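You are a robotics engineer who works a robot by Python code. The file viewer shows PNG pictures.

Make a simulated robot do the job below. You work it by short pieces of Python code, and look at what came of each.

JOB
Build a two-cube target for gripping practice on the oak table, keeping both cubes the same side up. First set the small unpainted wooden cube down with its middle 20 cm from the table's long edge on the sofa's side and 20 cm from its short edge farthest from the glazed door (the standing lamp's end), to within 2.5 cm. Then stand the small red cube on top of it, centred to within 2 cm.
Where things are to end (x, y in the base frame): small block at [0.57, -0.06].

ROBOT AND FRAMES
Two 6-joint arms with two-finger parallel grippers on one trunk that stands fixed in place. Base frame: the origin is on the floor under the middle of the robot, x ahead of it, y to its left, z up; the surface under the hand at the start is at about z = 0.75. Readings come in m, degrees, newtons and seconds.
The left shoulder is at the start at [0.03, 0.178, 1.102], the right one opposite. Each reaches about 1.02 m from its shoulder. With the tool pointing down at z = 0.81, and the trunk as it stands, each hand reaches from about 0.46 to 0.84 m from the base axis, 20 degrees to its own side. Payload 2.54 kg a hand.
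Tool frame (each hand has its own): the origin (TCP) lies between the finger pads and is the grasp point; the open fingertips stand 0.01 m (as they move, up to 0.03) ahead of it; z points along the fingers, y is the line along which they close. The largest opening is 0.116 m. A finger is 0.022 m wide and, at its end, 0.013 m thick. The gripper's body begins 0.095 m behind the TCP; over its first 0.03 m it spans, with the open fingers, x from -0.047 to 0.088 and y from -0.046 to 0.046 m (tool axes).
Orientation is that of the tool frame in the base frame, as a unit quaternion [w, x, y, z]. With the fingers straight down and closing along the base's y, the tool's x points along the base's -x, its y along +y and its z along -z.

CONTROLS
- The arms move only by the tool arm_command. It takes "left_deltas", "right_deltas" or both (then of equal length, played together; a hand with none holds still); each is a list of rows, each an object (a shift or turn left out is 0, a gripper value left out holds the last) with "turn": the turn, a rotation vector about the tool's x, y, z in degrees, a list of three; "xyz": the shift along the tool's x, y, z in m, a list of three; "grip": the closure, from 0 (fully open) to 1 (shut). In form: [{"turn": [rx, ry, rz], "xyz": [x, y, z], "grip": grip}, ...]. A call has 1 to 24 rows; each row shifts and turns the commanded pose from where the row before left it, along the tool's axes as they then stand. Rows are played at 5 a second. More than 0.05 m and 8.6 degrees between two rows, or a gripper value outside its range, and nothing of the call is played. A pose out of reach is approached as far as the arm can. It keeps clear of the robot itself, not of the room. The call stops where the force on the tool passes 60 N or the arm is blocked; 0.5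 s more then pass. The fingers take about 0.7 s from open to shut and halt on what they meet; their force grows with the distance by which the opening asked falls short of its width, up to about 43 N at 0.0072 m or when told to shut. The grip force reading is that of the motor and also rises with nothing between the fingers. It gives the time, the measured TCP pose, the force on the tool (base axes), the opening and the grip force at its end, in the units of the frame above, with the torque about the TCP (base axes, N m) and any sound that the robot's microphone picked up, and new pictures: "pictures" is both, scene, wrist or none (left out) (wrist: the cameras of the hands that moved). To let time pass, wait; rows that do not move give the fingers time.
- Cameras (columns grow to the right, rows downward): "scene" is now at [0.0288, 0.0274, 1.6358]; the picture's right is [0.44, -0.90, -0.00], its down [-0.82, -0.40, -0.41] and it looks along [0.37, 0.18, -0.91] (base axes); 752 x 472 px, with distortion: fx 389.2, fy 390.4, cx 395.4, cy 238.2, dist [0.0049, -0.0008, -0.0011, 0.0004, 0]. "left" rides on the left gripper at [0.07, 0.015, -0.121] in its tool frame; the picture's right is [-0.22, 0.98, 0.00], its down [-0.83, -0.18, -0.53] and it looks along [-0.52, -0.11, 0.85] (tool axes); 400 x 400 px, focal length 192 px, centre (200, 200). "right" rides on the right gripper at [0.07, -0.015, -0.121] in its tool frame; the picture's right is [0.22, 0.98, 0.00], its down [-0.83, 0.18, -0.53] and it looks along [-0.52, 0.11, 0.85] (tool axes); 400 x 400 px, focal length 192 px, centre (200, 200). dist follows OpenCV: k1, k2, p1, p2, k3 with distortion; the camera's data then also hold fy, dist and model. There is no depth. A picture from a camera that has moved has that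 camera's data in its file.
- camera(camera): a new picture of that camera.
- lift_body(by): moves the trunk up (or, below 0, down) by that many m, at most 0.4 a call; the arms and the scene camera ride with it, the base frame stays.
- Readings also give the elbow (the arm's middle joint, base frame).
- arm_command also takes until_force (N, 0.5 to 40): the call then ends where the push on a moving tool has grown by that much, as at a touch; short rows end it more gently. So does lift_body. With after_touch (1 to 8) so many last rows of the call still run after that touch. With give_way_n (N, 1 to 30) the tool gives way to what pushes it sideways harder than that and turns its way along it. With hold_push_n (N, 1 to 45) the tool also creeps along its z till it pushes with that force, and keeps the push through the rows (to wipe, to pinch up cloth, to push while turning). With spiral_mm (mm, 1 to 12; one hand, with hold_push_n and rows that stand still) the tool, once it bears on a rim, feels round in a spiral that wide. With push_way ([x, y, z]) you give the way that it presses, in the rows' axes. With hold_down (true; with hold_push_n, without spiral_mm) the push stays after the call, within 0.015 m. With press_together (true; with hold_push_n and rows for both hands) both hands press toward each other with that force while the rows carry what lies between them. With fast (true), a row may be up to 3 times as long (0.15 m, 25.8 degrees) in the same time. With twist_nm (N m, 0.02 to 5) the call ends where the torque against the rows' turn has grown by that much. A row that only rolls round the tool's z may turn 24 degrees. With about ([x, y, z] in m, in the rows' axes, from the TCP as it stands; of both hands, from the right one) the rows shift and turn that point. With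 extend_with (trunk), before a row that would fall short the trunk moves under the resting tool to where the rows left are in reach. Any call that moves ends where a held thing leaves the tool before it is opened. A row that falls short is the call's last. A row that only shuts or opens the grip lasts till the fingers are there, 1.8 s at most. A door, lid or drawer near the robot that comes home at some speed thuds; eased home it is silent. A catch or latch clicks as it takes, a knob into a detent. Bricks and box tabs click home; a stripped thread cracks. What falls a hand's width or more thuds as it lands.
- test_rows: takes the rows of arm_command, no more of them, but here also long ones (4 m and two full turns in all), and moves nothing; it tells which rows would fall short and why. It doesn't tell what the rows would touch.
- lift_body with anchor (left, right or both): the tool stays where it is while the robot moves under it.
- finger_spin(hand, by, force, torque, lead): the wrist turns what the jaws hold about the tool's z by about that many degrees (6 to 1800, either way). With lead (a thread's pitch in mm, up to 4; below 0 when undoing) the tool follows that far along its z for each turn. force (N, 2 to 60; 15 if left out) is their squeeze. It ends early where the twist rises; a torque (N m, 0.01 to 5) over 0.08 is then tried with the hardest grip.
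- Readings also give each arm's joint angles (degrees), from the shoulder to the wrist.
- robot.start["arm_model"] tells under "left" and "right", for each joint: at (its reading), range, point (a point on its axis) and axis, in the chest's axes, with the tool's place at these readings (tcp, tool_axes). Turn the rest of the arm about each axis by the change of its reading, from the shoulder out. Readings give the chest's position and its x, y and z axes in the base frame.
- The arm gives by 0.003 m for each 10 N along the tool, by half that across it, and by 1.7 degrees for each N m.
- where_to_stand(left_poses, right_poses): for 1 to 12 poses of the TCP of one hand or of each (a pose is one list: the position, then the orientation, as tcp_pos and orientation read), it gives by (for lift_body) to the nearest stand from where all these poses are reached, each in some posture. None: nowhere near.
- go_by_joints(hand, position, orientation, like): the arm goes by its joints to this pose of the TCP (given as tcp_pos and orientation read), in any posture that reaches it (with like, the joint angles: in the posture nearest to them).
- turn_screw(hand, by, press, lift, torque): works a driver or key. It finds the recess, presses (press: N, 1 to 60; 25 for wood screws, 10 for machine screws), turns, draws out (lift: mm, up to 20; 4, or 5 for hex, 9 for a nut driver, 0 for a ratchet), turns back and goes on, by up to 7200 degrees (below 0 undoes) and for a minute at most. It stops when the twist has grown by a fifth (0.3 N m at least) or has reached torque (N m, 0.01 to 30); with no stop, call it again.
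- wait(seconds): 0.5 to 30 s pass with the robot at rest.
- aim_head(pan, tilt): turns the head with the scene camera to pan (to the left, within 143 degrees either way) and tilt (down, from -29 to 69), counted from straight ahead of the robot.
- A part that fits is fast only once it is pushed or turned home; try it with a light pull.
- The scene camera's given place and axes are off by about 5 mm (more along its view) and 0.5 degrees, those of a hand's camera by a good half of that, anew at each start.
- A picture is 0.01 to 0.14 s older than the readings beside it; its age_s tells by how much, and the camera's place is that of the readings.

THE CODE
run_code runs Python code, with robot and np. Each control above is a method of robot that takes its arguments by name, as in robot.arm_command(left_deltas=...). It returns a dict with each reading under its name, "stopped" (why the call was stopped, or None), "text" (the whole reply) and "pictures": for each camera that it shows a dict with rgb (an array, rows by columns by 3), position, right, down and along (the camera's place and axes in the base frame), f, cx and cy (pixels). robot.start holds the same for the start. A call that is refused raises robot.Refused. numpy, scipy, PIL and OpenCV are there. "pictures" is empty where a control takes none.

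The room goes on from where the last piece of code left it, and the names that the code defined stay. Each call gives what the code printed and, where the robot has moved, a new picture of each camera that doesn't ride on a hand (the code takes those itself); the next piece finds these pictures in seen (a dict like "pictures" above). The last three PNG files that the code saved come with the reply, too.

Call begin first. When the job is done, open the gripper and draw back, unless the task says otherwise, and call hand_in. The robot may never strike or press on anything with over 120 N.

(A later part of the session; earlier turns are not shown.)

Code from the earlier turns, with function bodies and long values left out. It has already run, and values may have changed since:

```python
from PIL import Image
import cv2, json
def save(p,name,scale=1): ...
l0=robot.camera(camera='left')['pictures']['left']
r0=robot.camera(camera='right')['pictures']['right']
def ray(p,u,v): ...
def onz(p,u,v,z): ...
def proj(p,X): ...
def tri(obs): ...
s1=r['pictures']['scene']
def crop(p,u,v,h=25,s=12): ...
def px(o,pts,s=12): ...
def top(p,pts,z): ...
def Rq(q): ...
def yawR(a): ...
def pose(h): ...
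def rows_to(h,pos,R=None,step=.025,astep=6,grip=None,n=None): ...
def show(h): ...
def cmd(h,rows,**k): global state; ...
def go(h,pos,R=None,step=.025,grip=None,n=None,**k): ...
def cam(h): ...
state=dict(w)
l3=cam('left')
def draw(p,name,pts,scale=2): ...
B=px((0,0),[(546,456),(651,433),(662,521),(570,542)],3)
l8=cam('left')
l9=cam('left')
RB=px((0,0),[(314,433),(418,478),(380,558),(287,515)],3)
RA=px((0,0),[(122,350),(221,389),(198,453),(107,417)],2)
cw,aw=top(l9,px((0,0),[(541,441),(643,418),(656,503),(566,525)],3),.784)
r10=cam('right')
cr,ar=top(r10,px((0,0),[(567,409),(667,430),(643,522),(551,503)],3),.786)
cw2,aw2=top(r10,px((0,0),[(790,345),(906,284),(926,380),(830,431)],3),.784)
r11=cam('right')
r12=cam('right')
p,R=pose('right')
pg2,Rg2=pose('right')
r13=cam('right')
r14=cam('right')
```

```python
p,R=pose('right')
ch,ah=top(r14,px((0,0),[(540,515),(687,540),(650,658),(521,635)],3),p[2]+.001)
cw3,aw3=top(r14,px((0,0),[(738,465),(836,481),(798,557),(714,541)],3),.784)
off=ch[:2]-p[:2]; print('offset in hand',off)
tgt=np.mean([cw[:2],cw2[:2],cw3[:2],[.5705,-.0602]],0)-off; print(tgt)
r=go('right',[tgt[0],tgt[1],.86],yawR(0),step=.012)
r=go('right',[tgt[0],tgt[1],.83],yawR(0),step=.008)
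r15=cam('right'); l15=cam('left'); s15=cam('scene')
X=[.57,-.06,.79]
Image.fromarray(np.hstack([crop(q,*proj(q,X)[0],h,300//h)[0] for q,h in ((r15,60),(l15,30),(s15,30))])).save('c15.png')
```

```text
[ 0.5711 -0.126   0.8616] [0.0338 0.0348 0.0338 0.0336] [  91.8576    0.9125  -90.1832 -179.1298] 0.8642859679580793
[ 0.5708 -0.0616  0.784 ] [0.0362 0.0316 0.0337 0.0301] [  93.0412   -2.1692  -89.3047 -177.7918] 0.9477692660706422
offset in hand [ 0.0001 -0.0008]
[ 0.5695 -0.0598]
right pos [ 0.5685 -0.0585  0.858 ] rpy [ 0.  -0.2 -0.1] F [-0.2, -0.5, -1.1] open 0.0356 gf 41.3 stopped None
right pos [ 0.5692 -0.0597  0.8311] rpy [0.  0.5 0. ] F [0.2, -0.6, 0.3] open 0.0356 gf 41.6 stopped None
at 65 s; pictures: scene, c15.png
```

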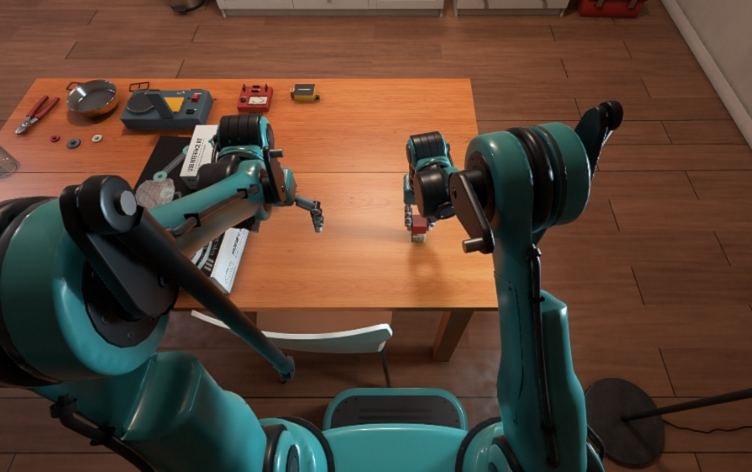

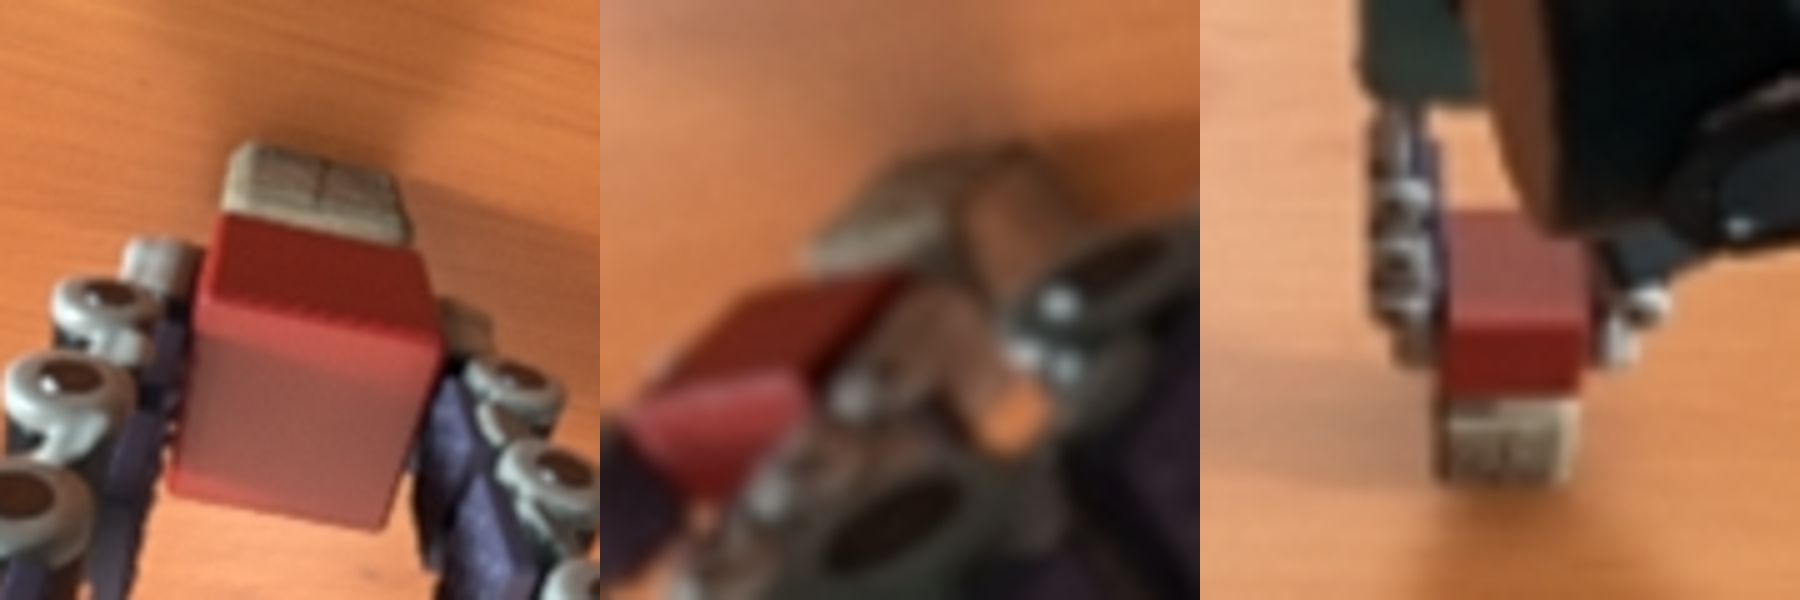

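```python
r=go('right',[tgt[0],tgt[1],.812],yawR(0),step=.0012,until_force=2.5)
w=robot.wait(seconds=.6); state=dict(w); show('right'); print(w['right_mean force'])
r16=cam('right'); l16=cam('left'); s16=cam('scene')
Image.fromarray(np.hstack([crop(q,*proj(q,X)[0],h,300//h)[0] for q,h in ((r16,60),(l16,30),(s16,30))])).save('c16.png')
```

```text
right pos [ 0.5686 -0.0616  0.8205] rpy [-0.  -0.1  0.5] F [-0.3, -0.7, -0.7] open 0.0356 gf 41.7 stopped stopped in row 12 (right hand): the force on the tool changed by as much as was asked; the commanded pose now lies on the row's line, as far along as the tool got
right pos [ 0.5691 -0.0613  0.8204] rpy [-0.1  0.   0.5] F [0.4, -0.8, 1.8] open 0.0356 gf 41.6 stopped None
[-0.45, -0.18, 0.31]
at 69 s; pictures: scene, c16.png
```

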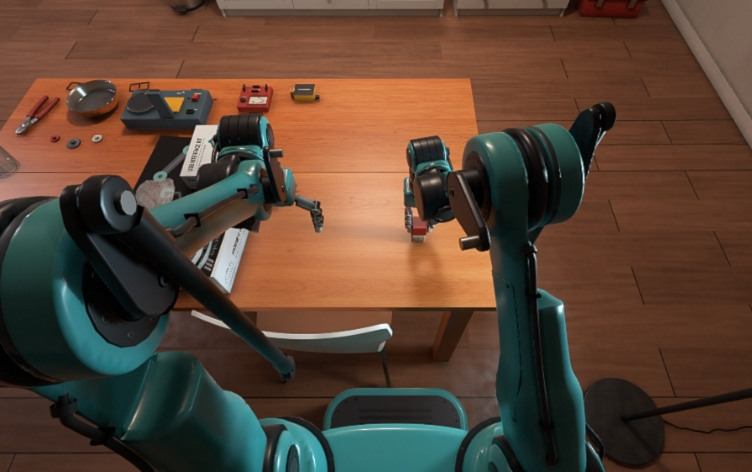

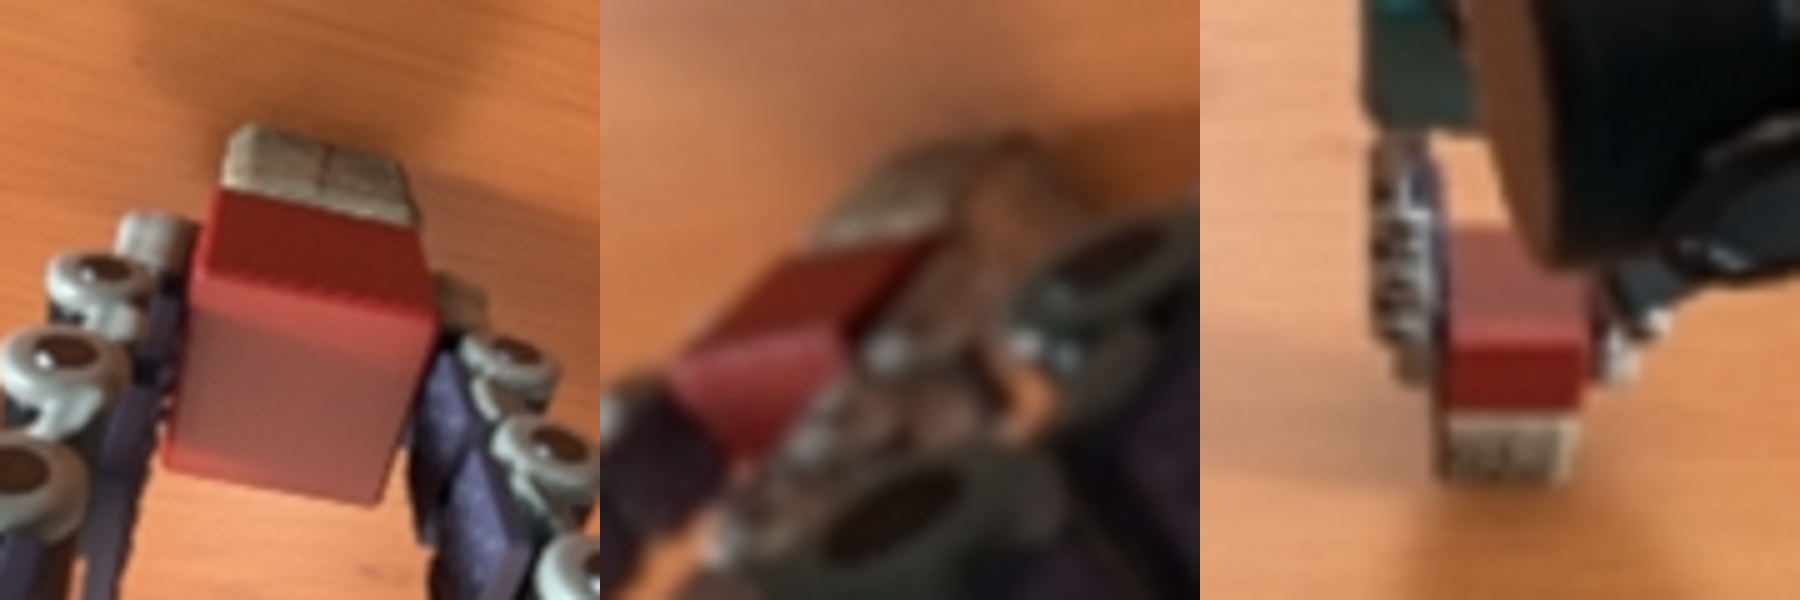

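```python
r=cmd('right',[{'grip':g} for g in (.73,.70,.66,.62,.56,.5,.42,.42,.42)])
p,R=pose('right')
if state['right_opening']>.055:
    r=go('right',p+[0,0,.08],step=.01)
r17=cam('right'); save(r17,'r17.png',3)
```

```text
right pos [ 0.5695 -0.0603  0.8219] rpy [ 0.1 -0.1  0.6] F [0.2, 0.3, -0.8] open 0.0667 gf 0.1 stopped None
right pos [ 0.569  -0.061   0.9023] rpy [ 0.1 -0.1  0.6] F [0.0, -0.3, 0.2] open 0.0667 gf 0.0 stopped None
at 74 s; pictures: scene, r17.png
```

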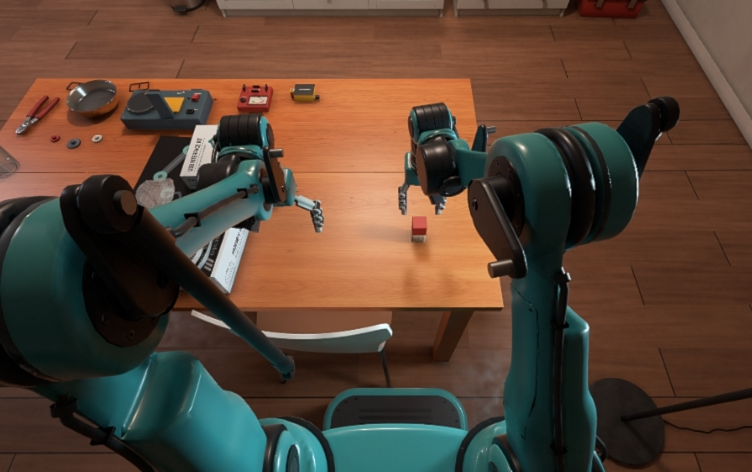

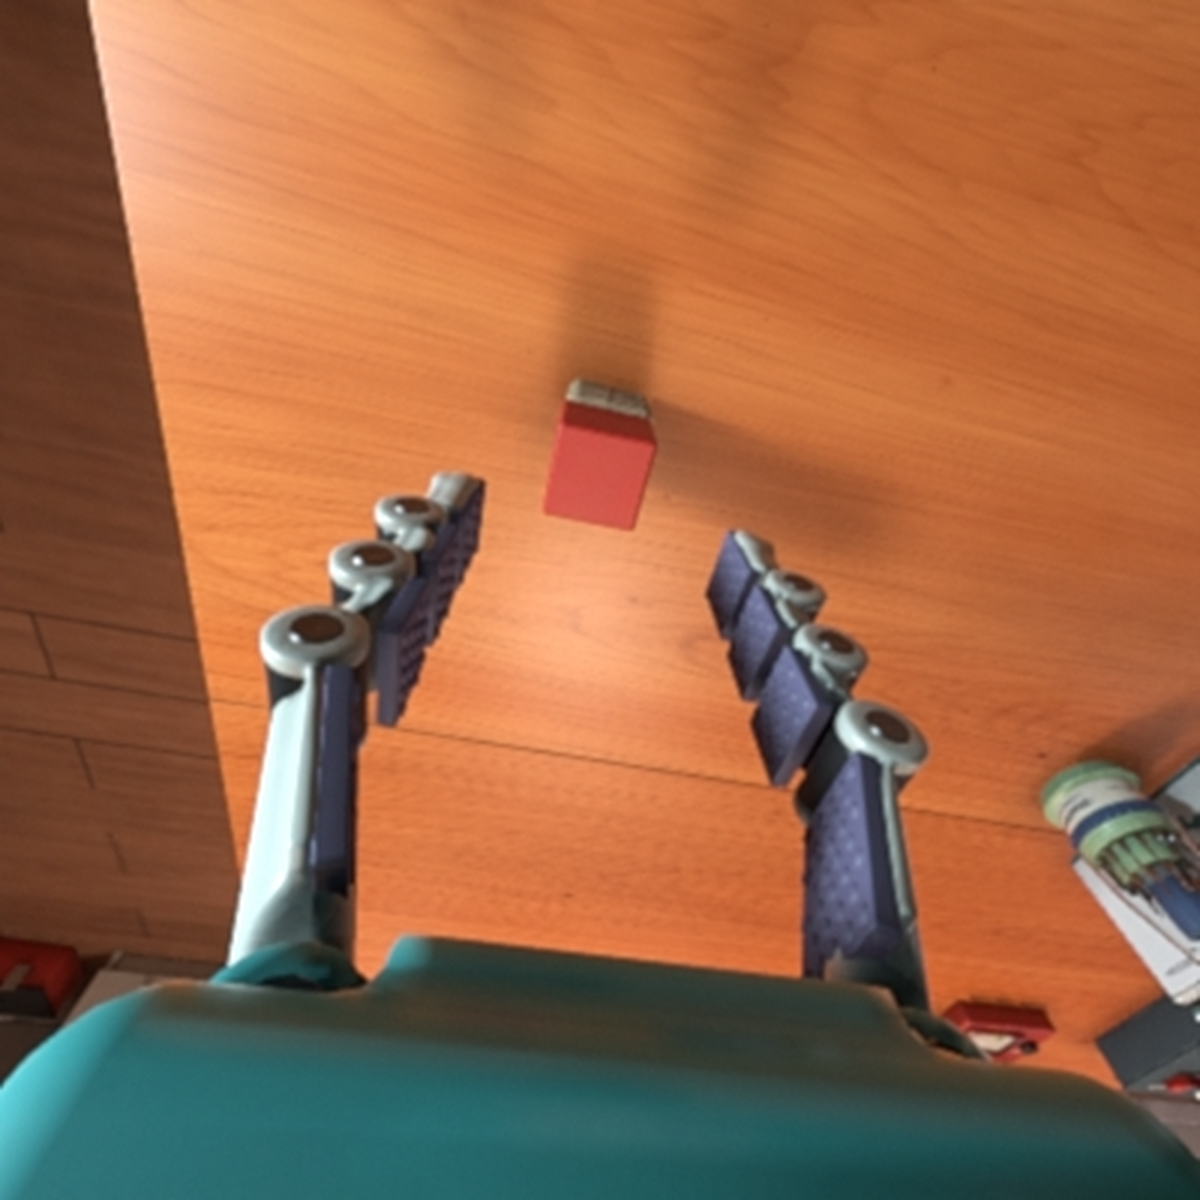

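```python
top(r17,px((0,0),[(560,427),(657,444),(634,531),(544,513)],3),.822)
r=go('right',[.56,-.08,.97],yawR(0),step=.02)
r=go('right',[.49,-.1736,.997],yawR(0),step=.02,grip=0)
r=go('left',[.415,.2584,.996],yawR(0),step=.02)
w=robot.wait(seconds=4); state=dict(w)
r18=cam('right'); l18=cam('left'); s18=cam('scene')
Image.fromarray(np.vstack([s1['rgb'],s18['rgb']])).resize((1128,1416),Image.BICUBIC).save('cmp.png')
save(r18,'r18.png',3)
cs=[crop(q,*proj(q,X)[0],25,12) for q in (r18,l18,s18)]; print([c[1] for c in cs])
Image.fromarray(np.hstack([c[0] for c in cs])).save('c18.png')
```

```text
[ 0.5702 -0.0616  0.822 ] [0.034  0.034  0.0345 0.0326] [  92.8438    0.9848  -89.5648 -179.8889] 1.0928951767315902
right pos [ 0.5603 -0.0803  0.9685] rpy [ 0.3 -0.1 -0.1] F [-0.3, 0.2, -0.2] open 0.0667 gf 0.0 stopped None
right pos [ 0.4891 -0.1734  0.9968] rpy [0. 0. 0.] F [-0.9, 0.4, -0.3] open 0.116 gf 0.0 stopped None
left pos [0.4144 0.2591 0.9977] rpy [ 0.1 -0.2 -0. ] F [-0.2, -0.4, -0.4] open 0.116 gf 0.0 stopped None
[(224, 160), (51, 205), (393, 199)]
at 83 s; pictures: scene, cmp.png, r18.png, c18.png
```

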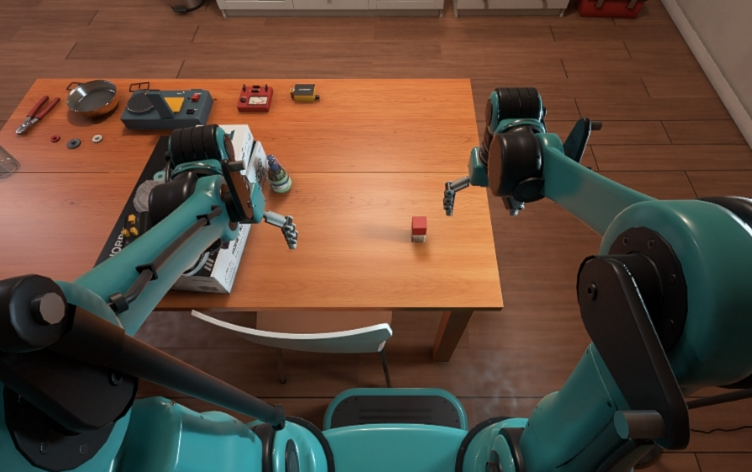

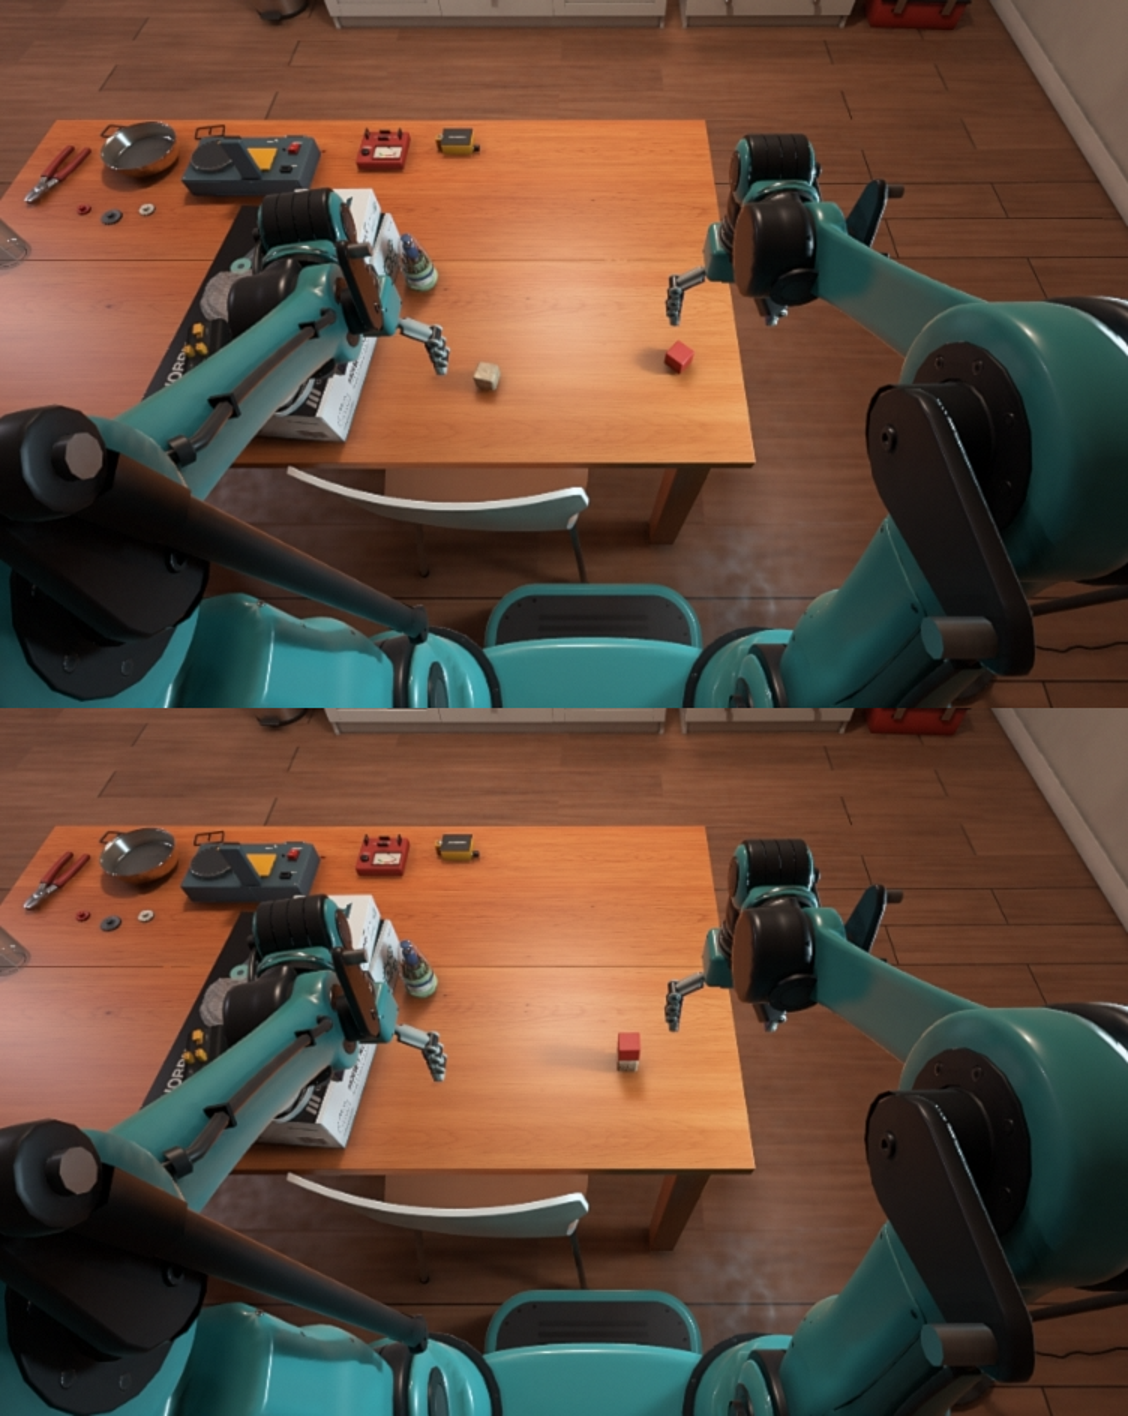

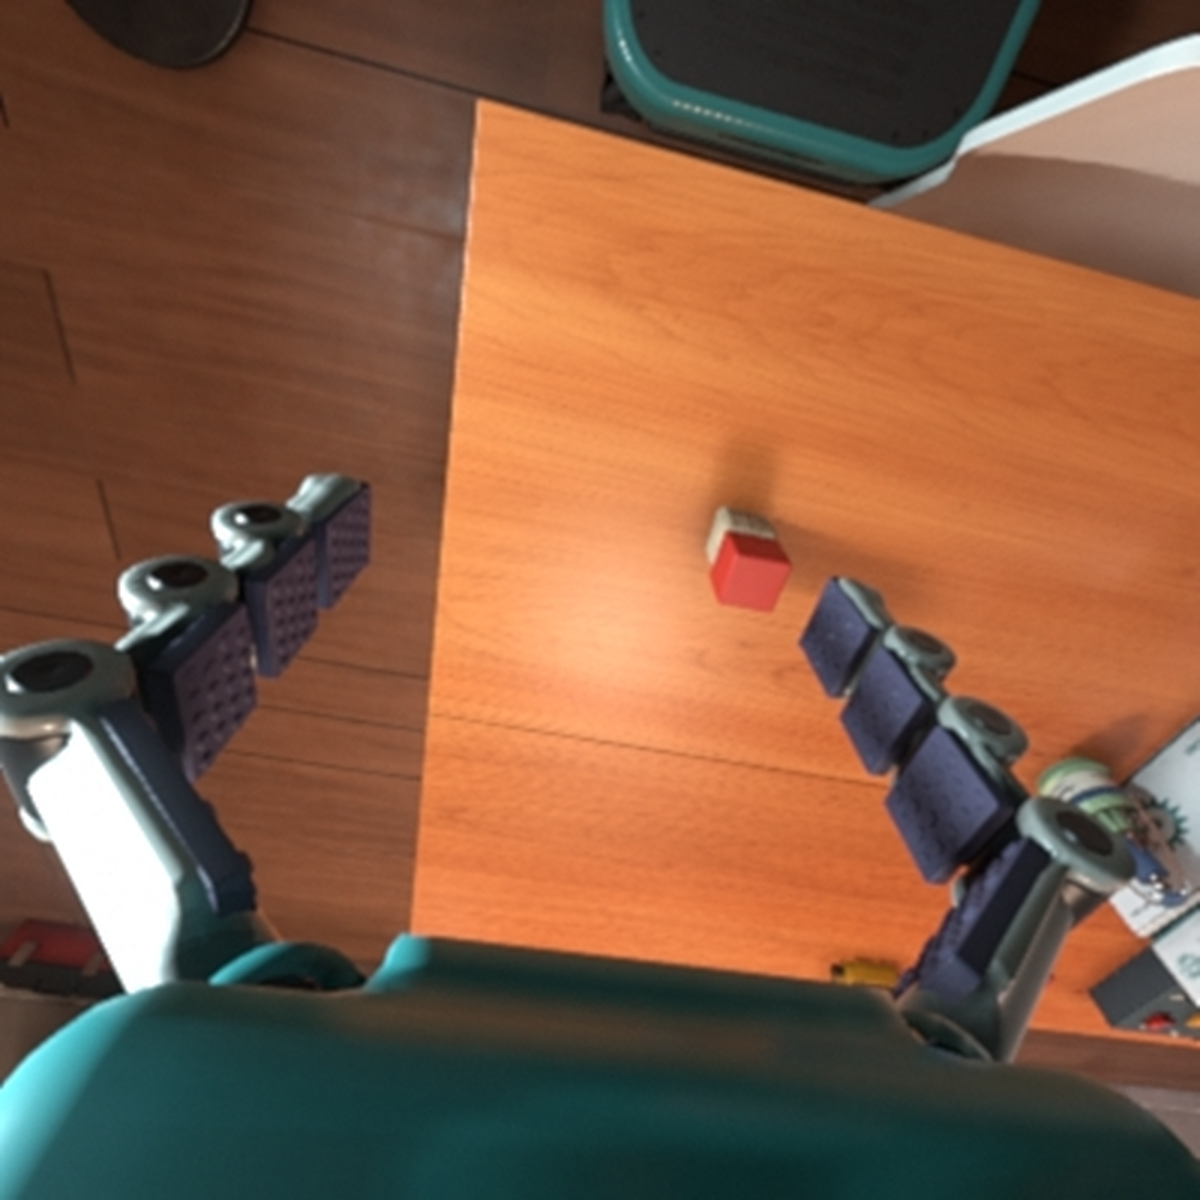

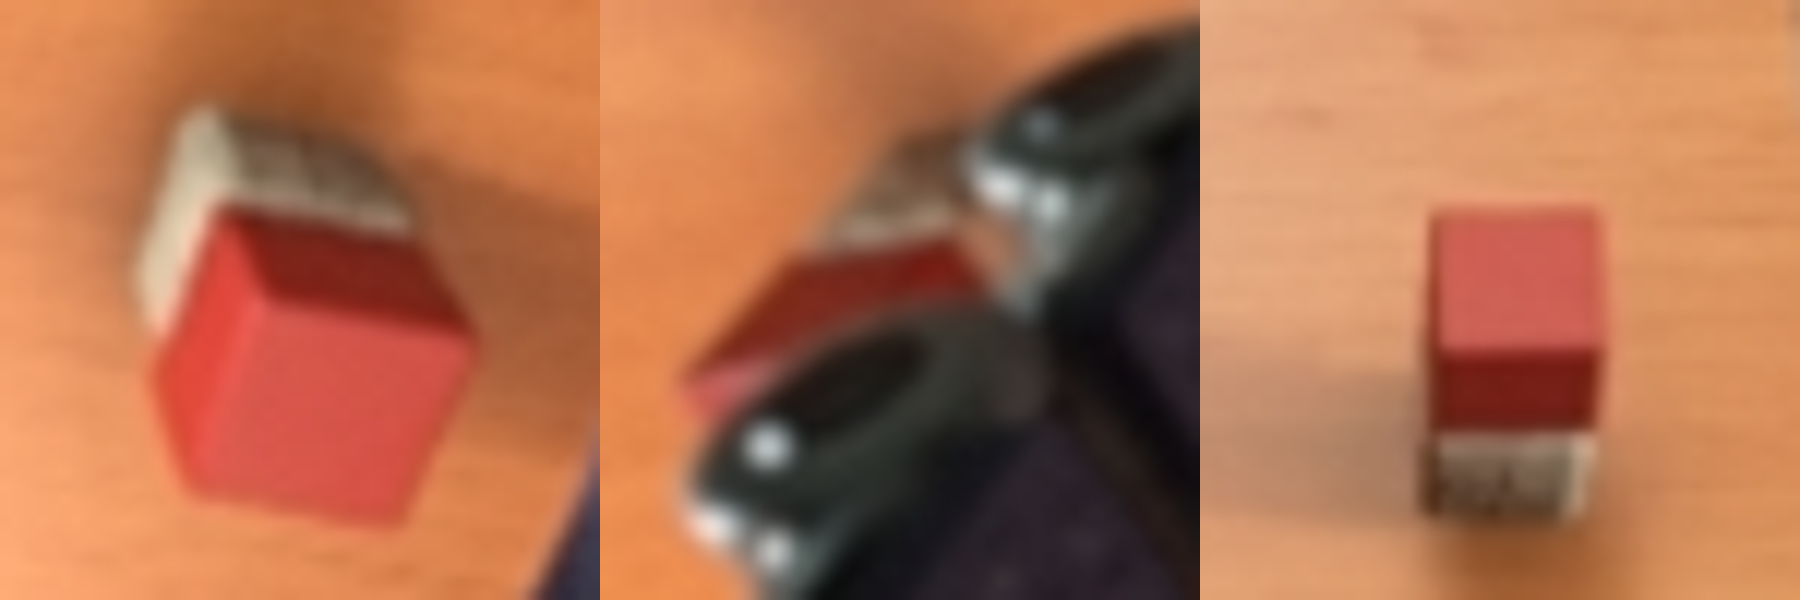

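```python
cf,_=top(r18,px((224,160),[(265,305),(480,345),(402,530),(195,495)],12),.822)
e=[onz(r18,u,v,.75) for u,v in px((0,0),[(478,100),(1199,300),(413,925)],3)]; print(np.array(e))
def dist(P,a,b):
    d=(b-a)[:2]; d/=np.linalg.norm(d); q=(P-a)[:2]; return abs(d[0]*q[1]-d[1]*q[0])
print('from long edge',dist(cf,e[0],e[1]),'from short edge',dist(cf,e[0],e[2]))
def rect(p,pts):
    P=np.array([onz(p,u,v,.784) for u,v in pts]); c=P.mean(0)
    o=np.argsort(np.arctan2(P[:,1]-c[1],P[:,0]-c[0]))
    H=cv2.getPerspectiveTransform(np.float32(pts)[o],np.float32([[0,0],[300,0],[300,300],[0,300]]))
    g=cv2.warpPerspective(p['rgb'],H,(300,300),flags=cv2.INTER_CUBIC).mean(2)
    m=g[40:260,40:260]; return np.uint8(np.clip(128+(g-m.mean())/m.std()*40,0,255))
Image.fromarray(np.hstack([rect(s1,px((305,227),[(185,170),(325,197),(275,322),(128,297)])),
 rect(r0,px((345,162),[(315,195),(462,283),(295,428),(160,352)])),
 rect(l0,px((153,167),[(142,222),(368,222),(355,390),(160,390)])),
 rect(l3,B),rect(l9,px((0,0),[(541,441),(643,418),(656,503),(566,525)],3))])).save('tops.png')
```

```text
[ 0.5722 -0.0623  0.822 ] [0.0329 0.033  0.0331 0.0333] [  90.702     1.1957  -88.8268 -179.1668] 0.9760094434702848
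[[ 0.3772 -0.2605  0.75  ]
 [ 0.378   0.1477  0.75  ]
 [ 1.1338 -0.2624  0.75  ]]
from long edge 0.1946443845075288 from short edge 0.19869076891767032
at 83 s; pictures: tops.png
```

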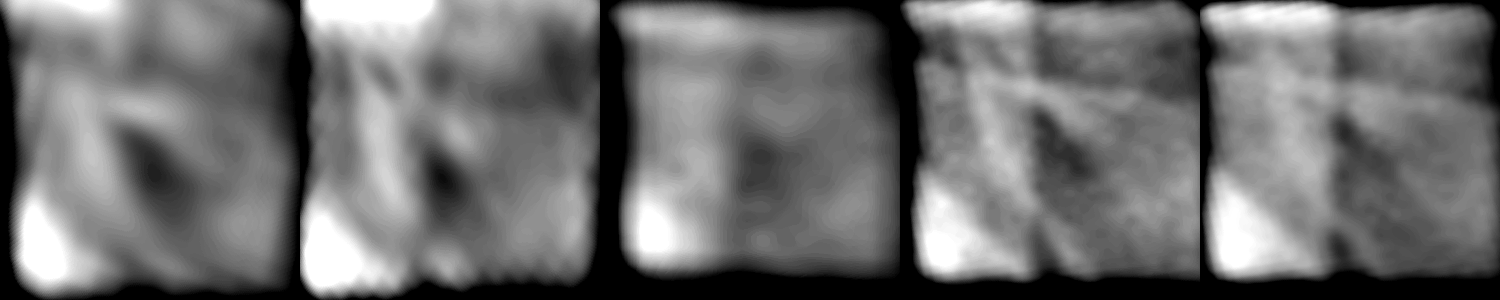

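Request:
hand_in()

```text
Handed in.
```

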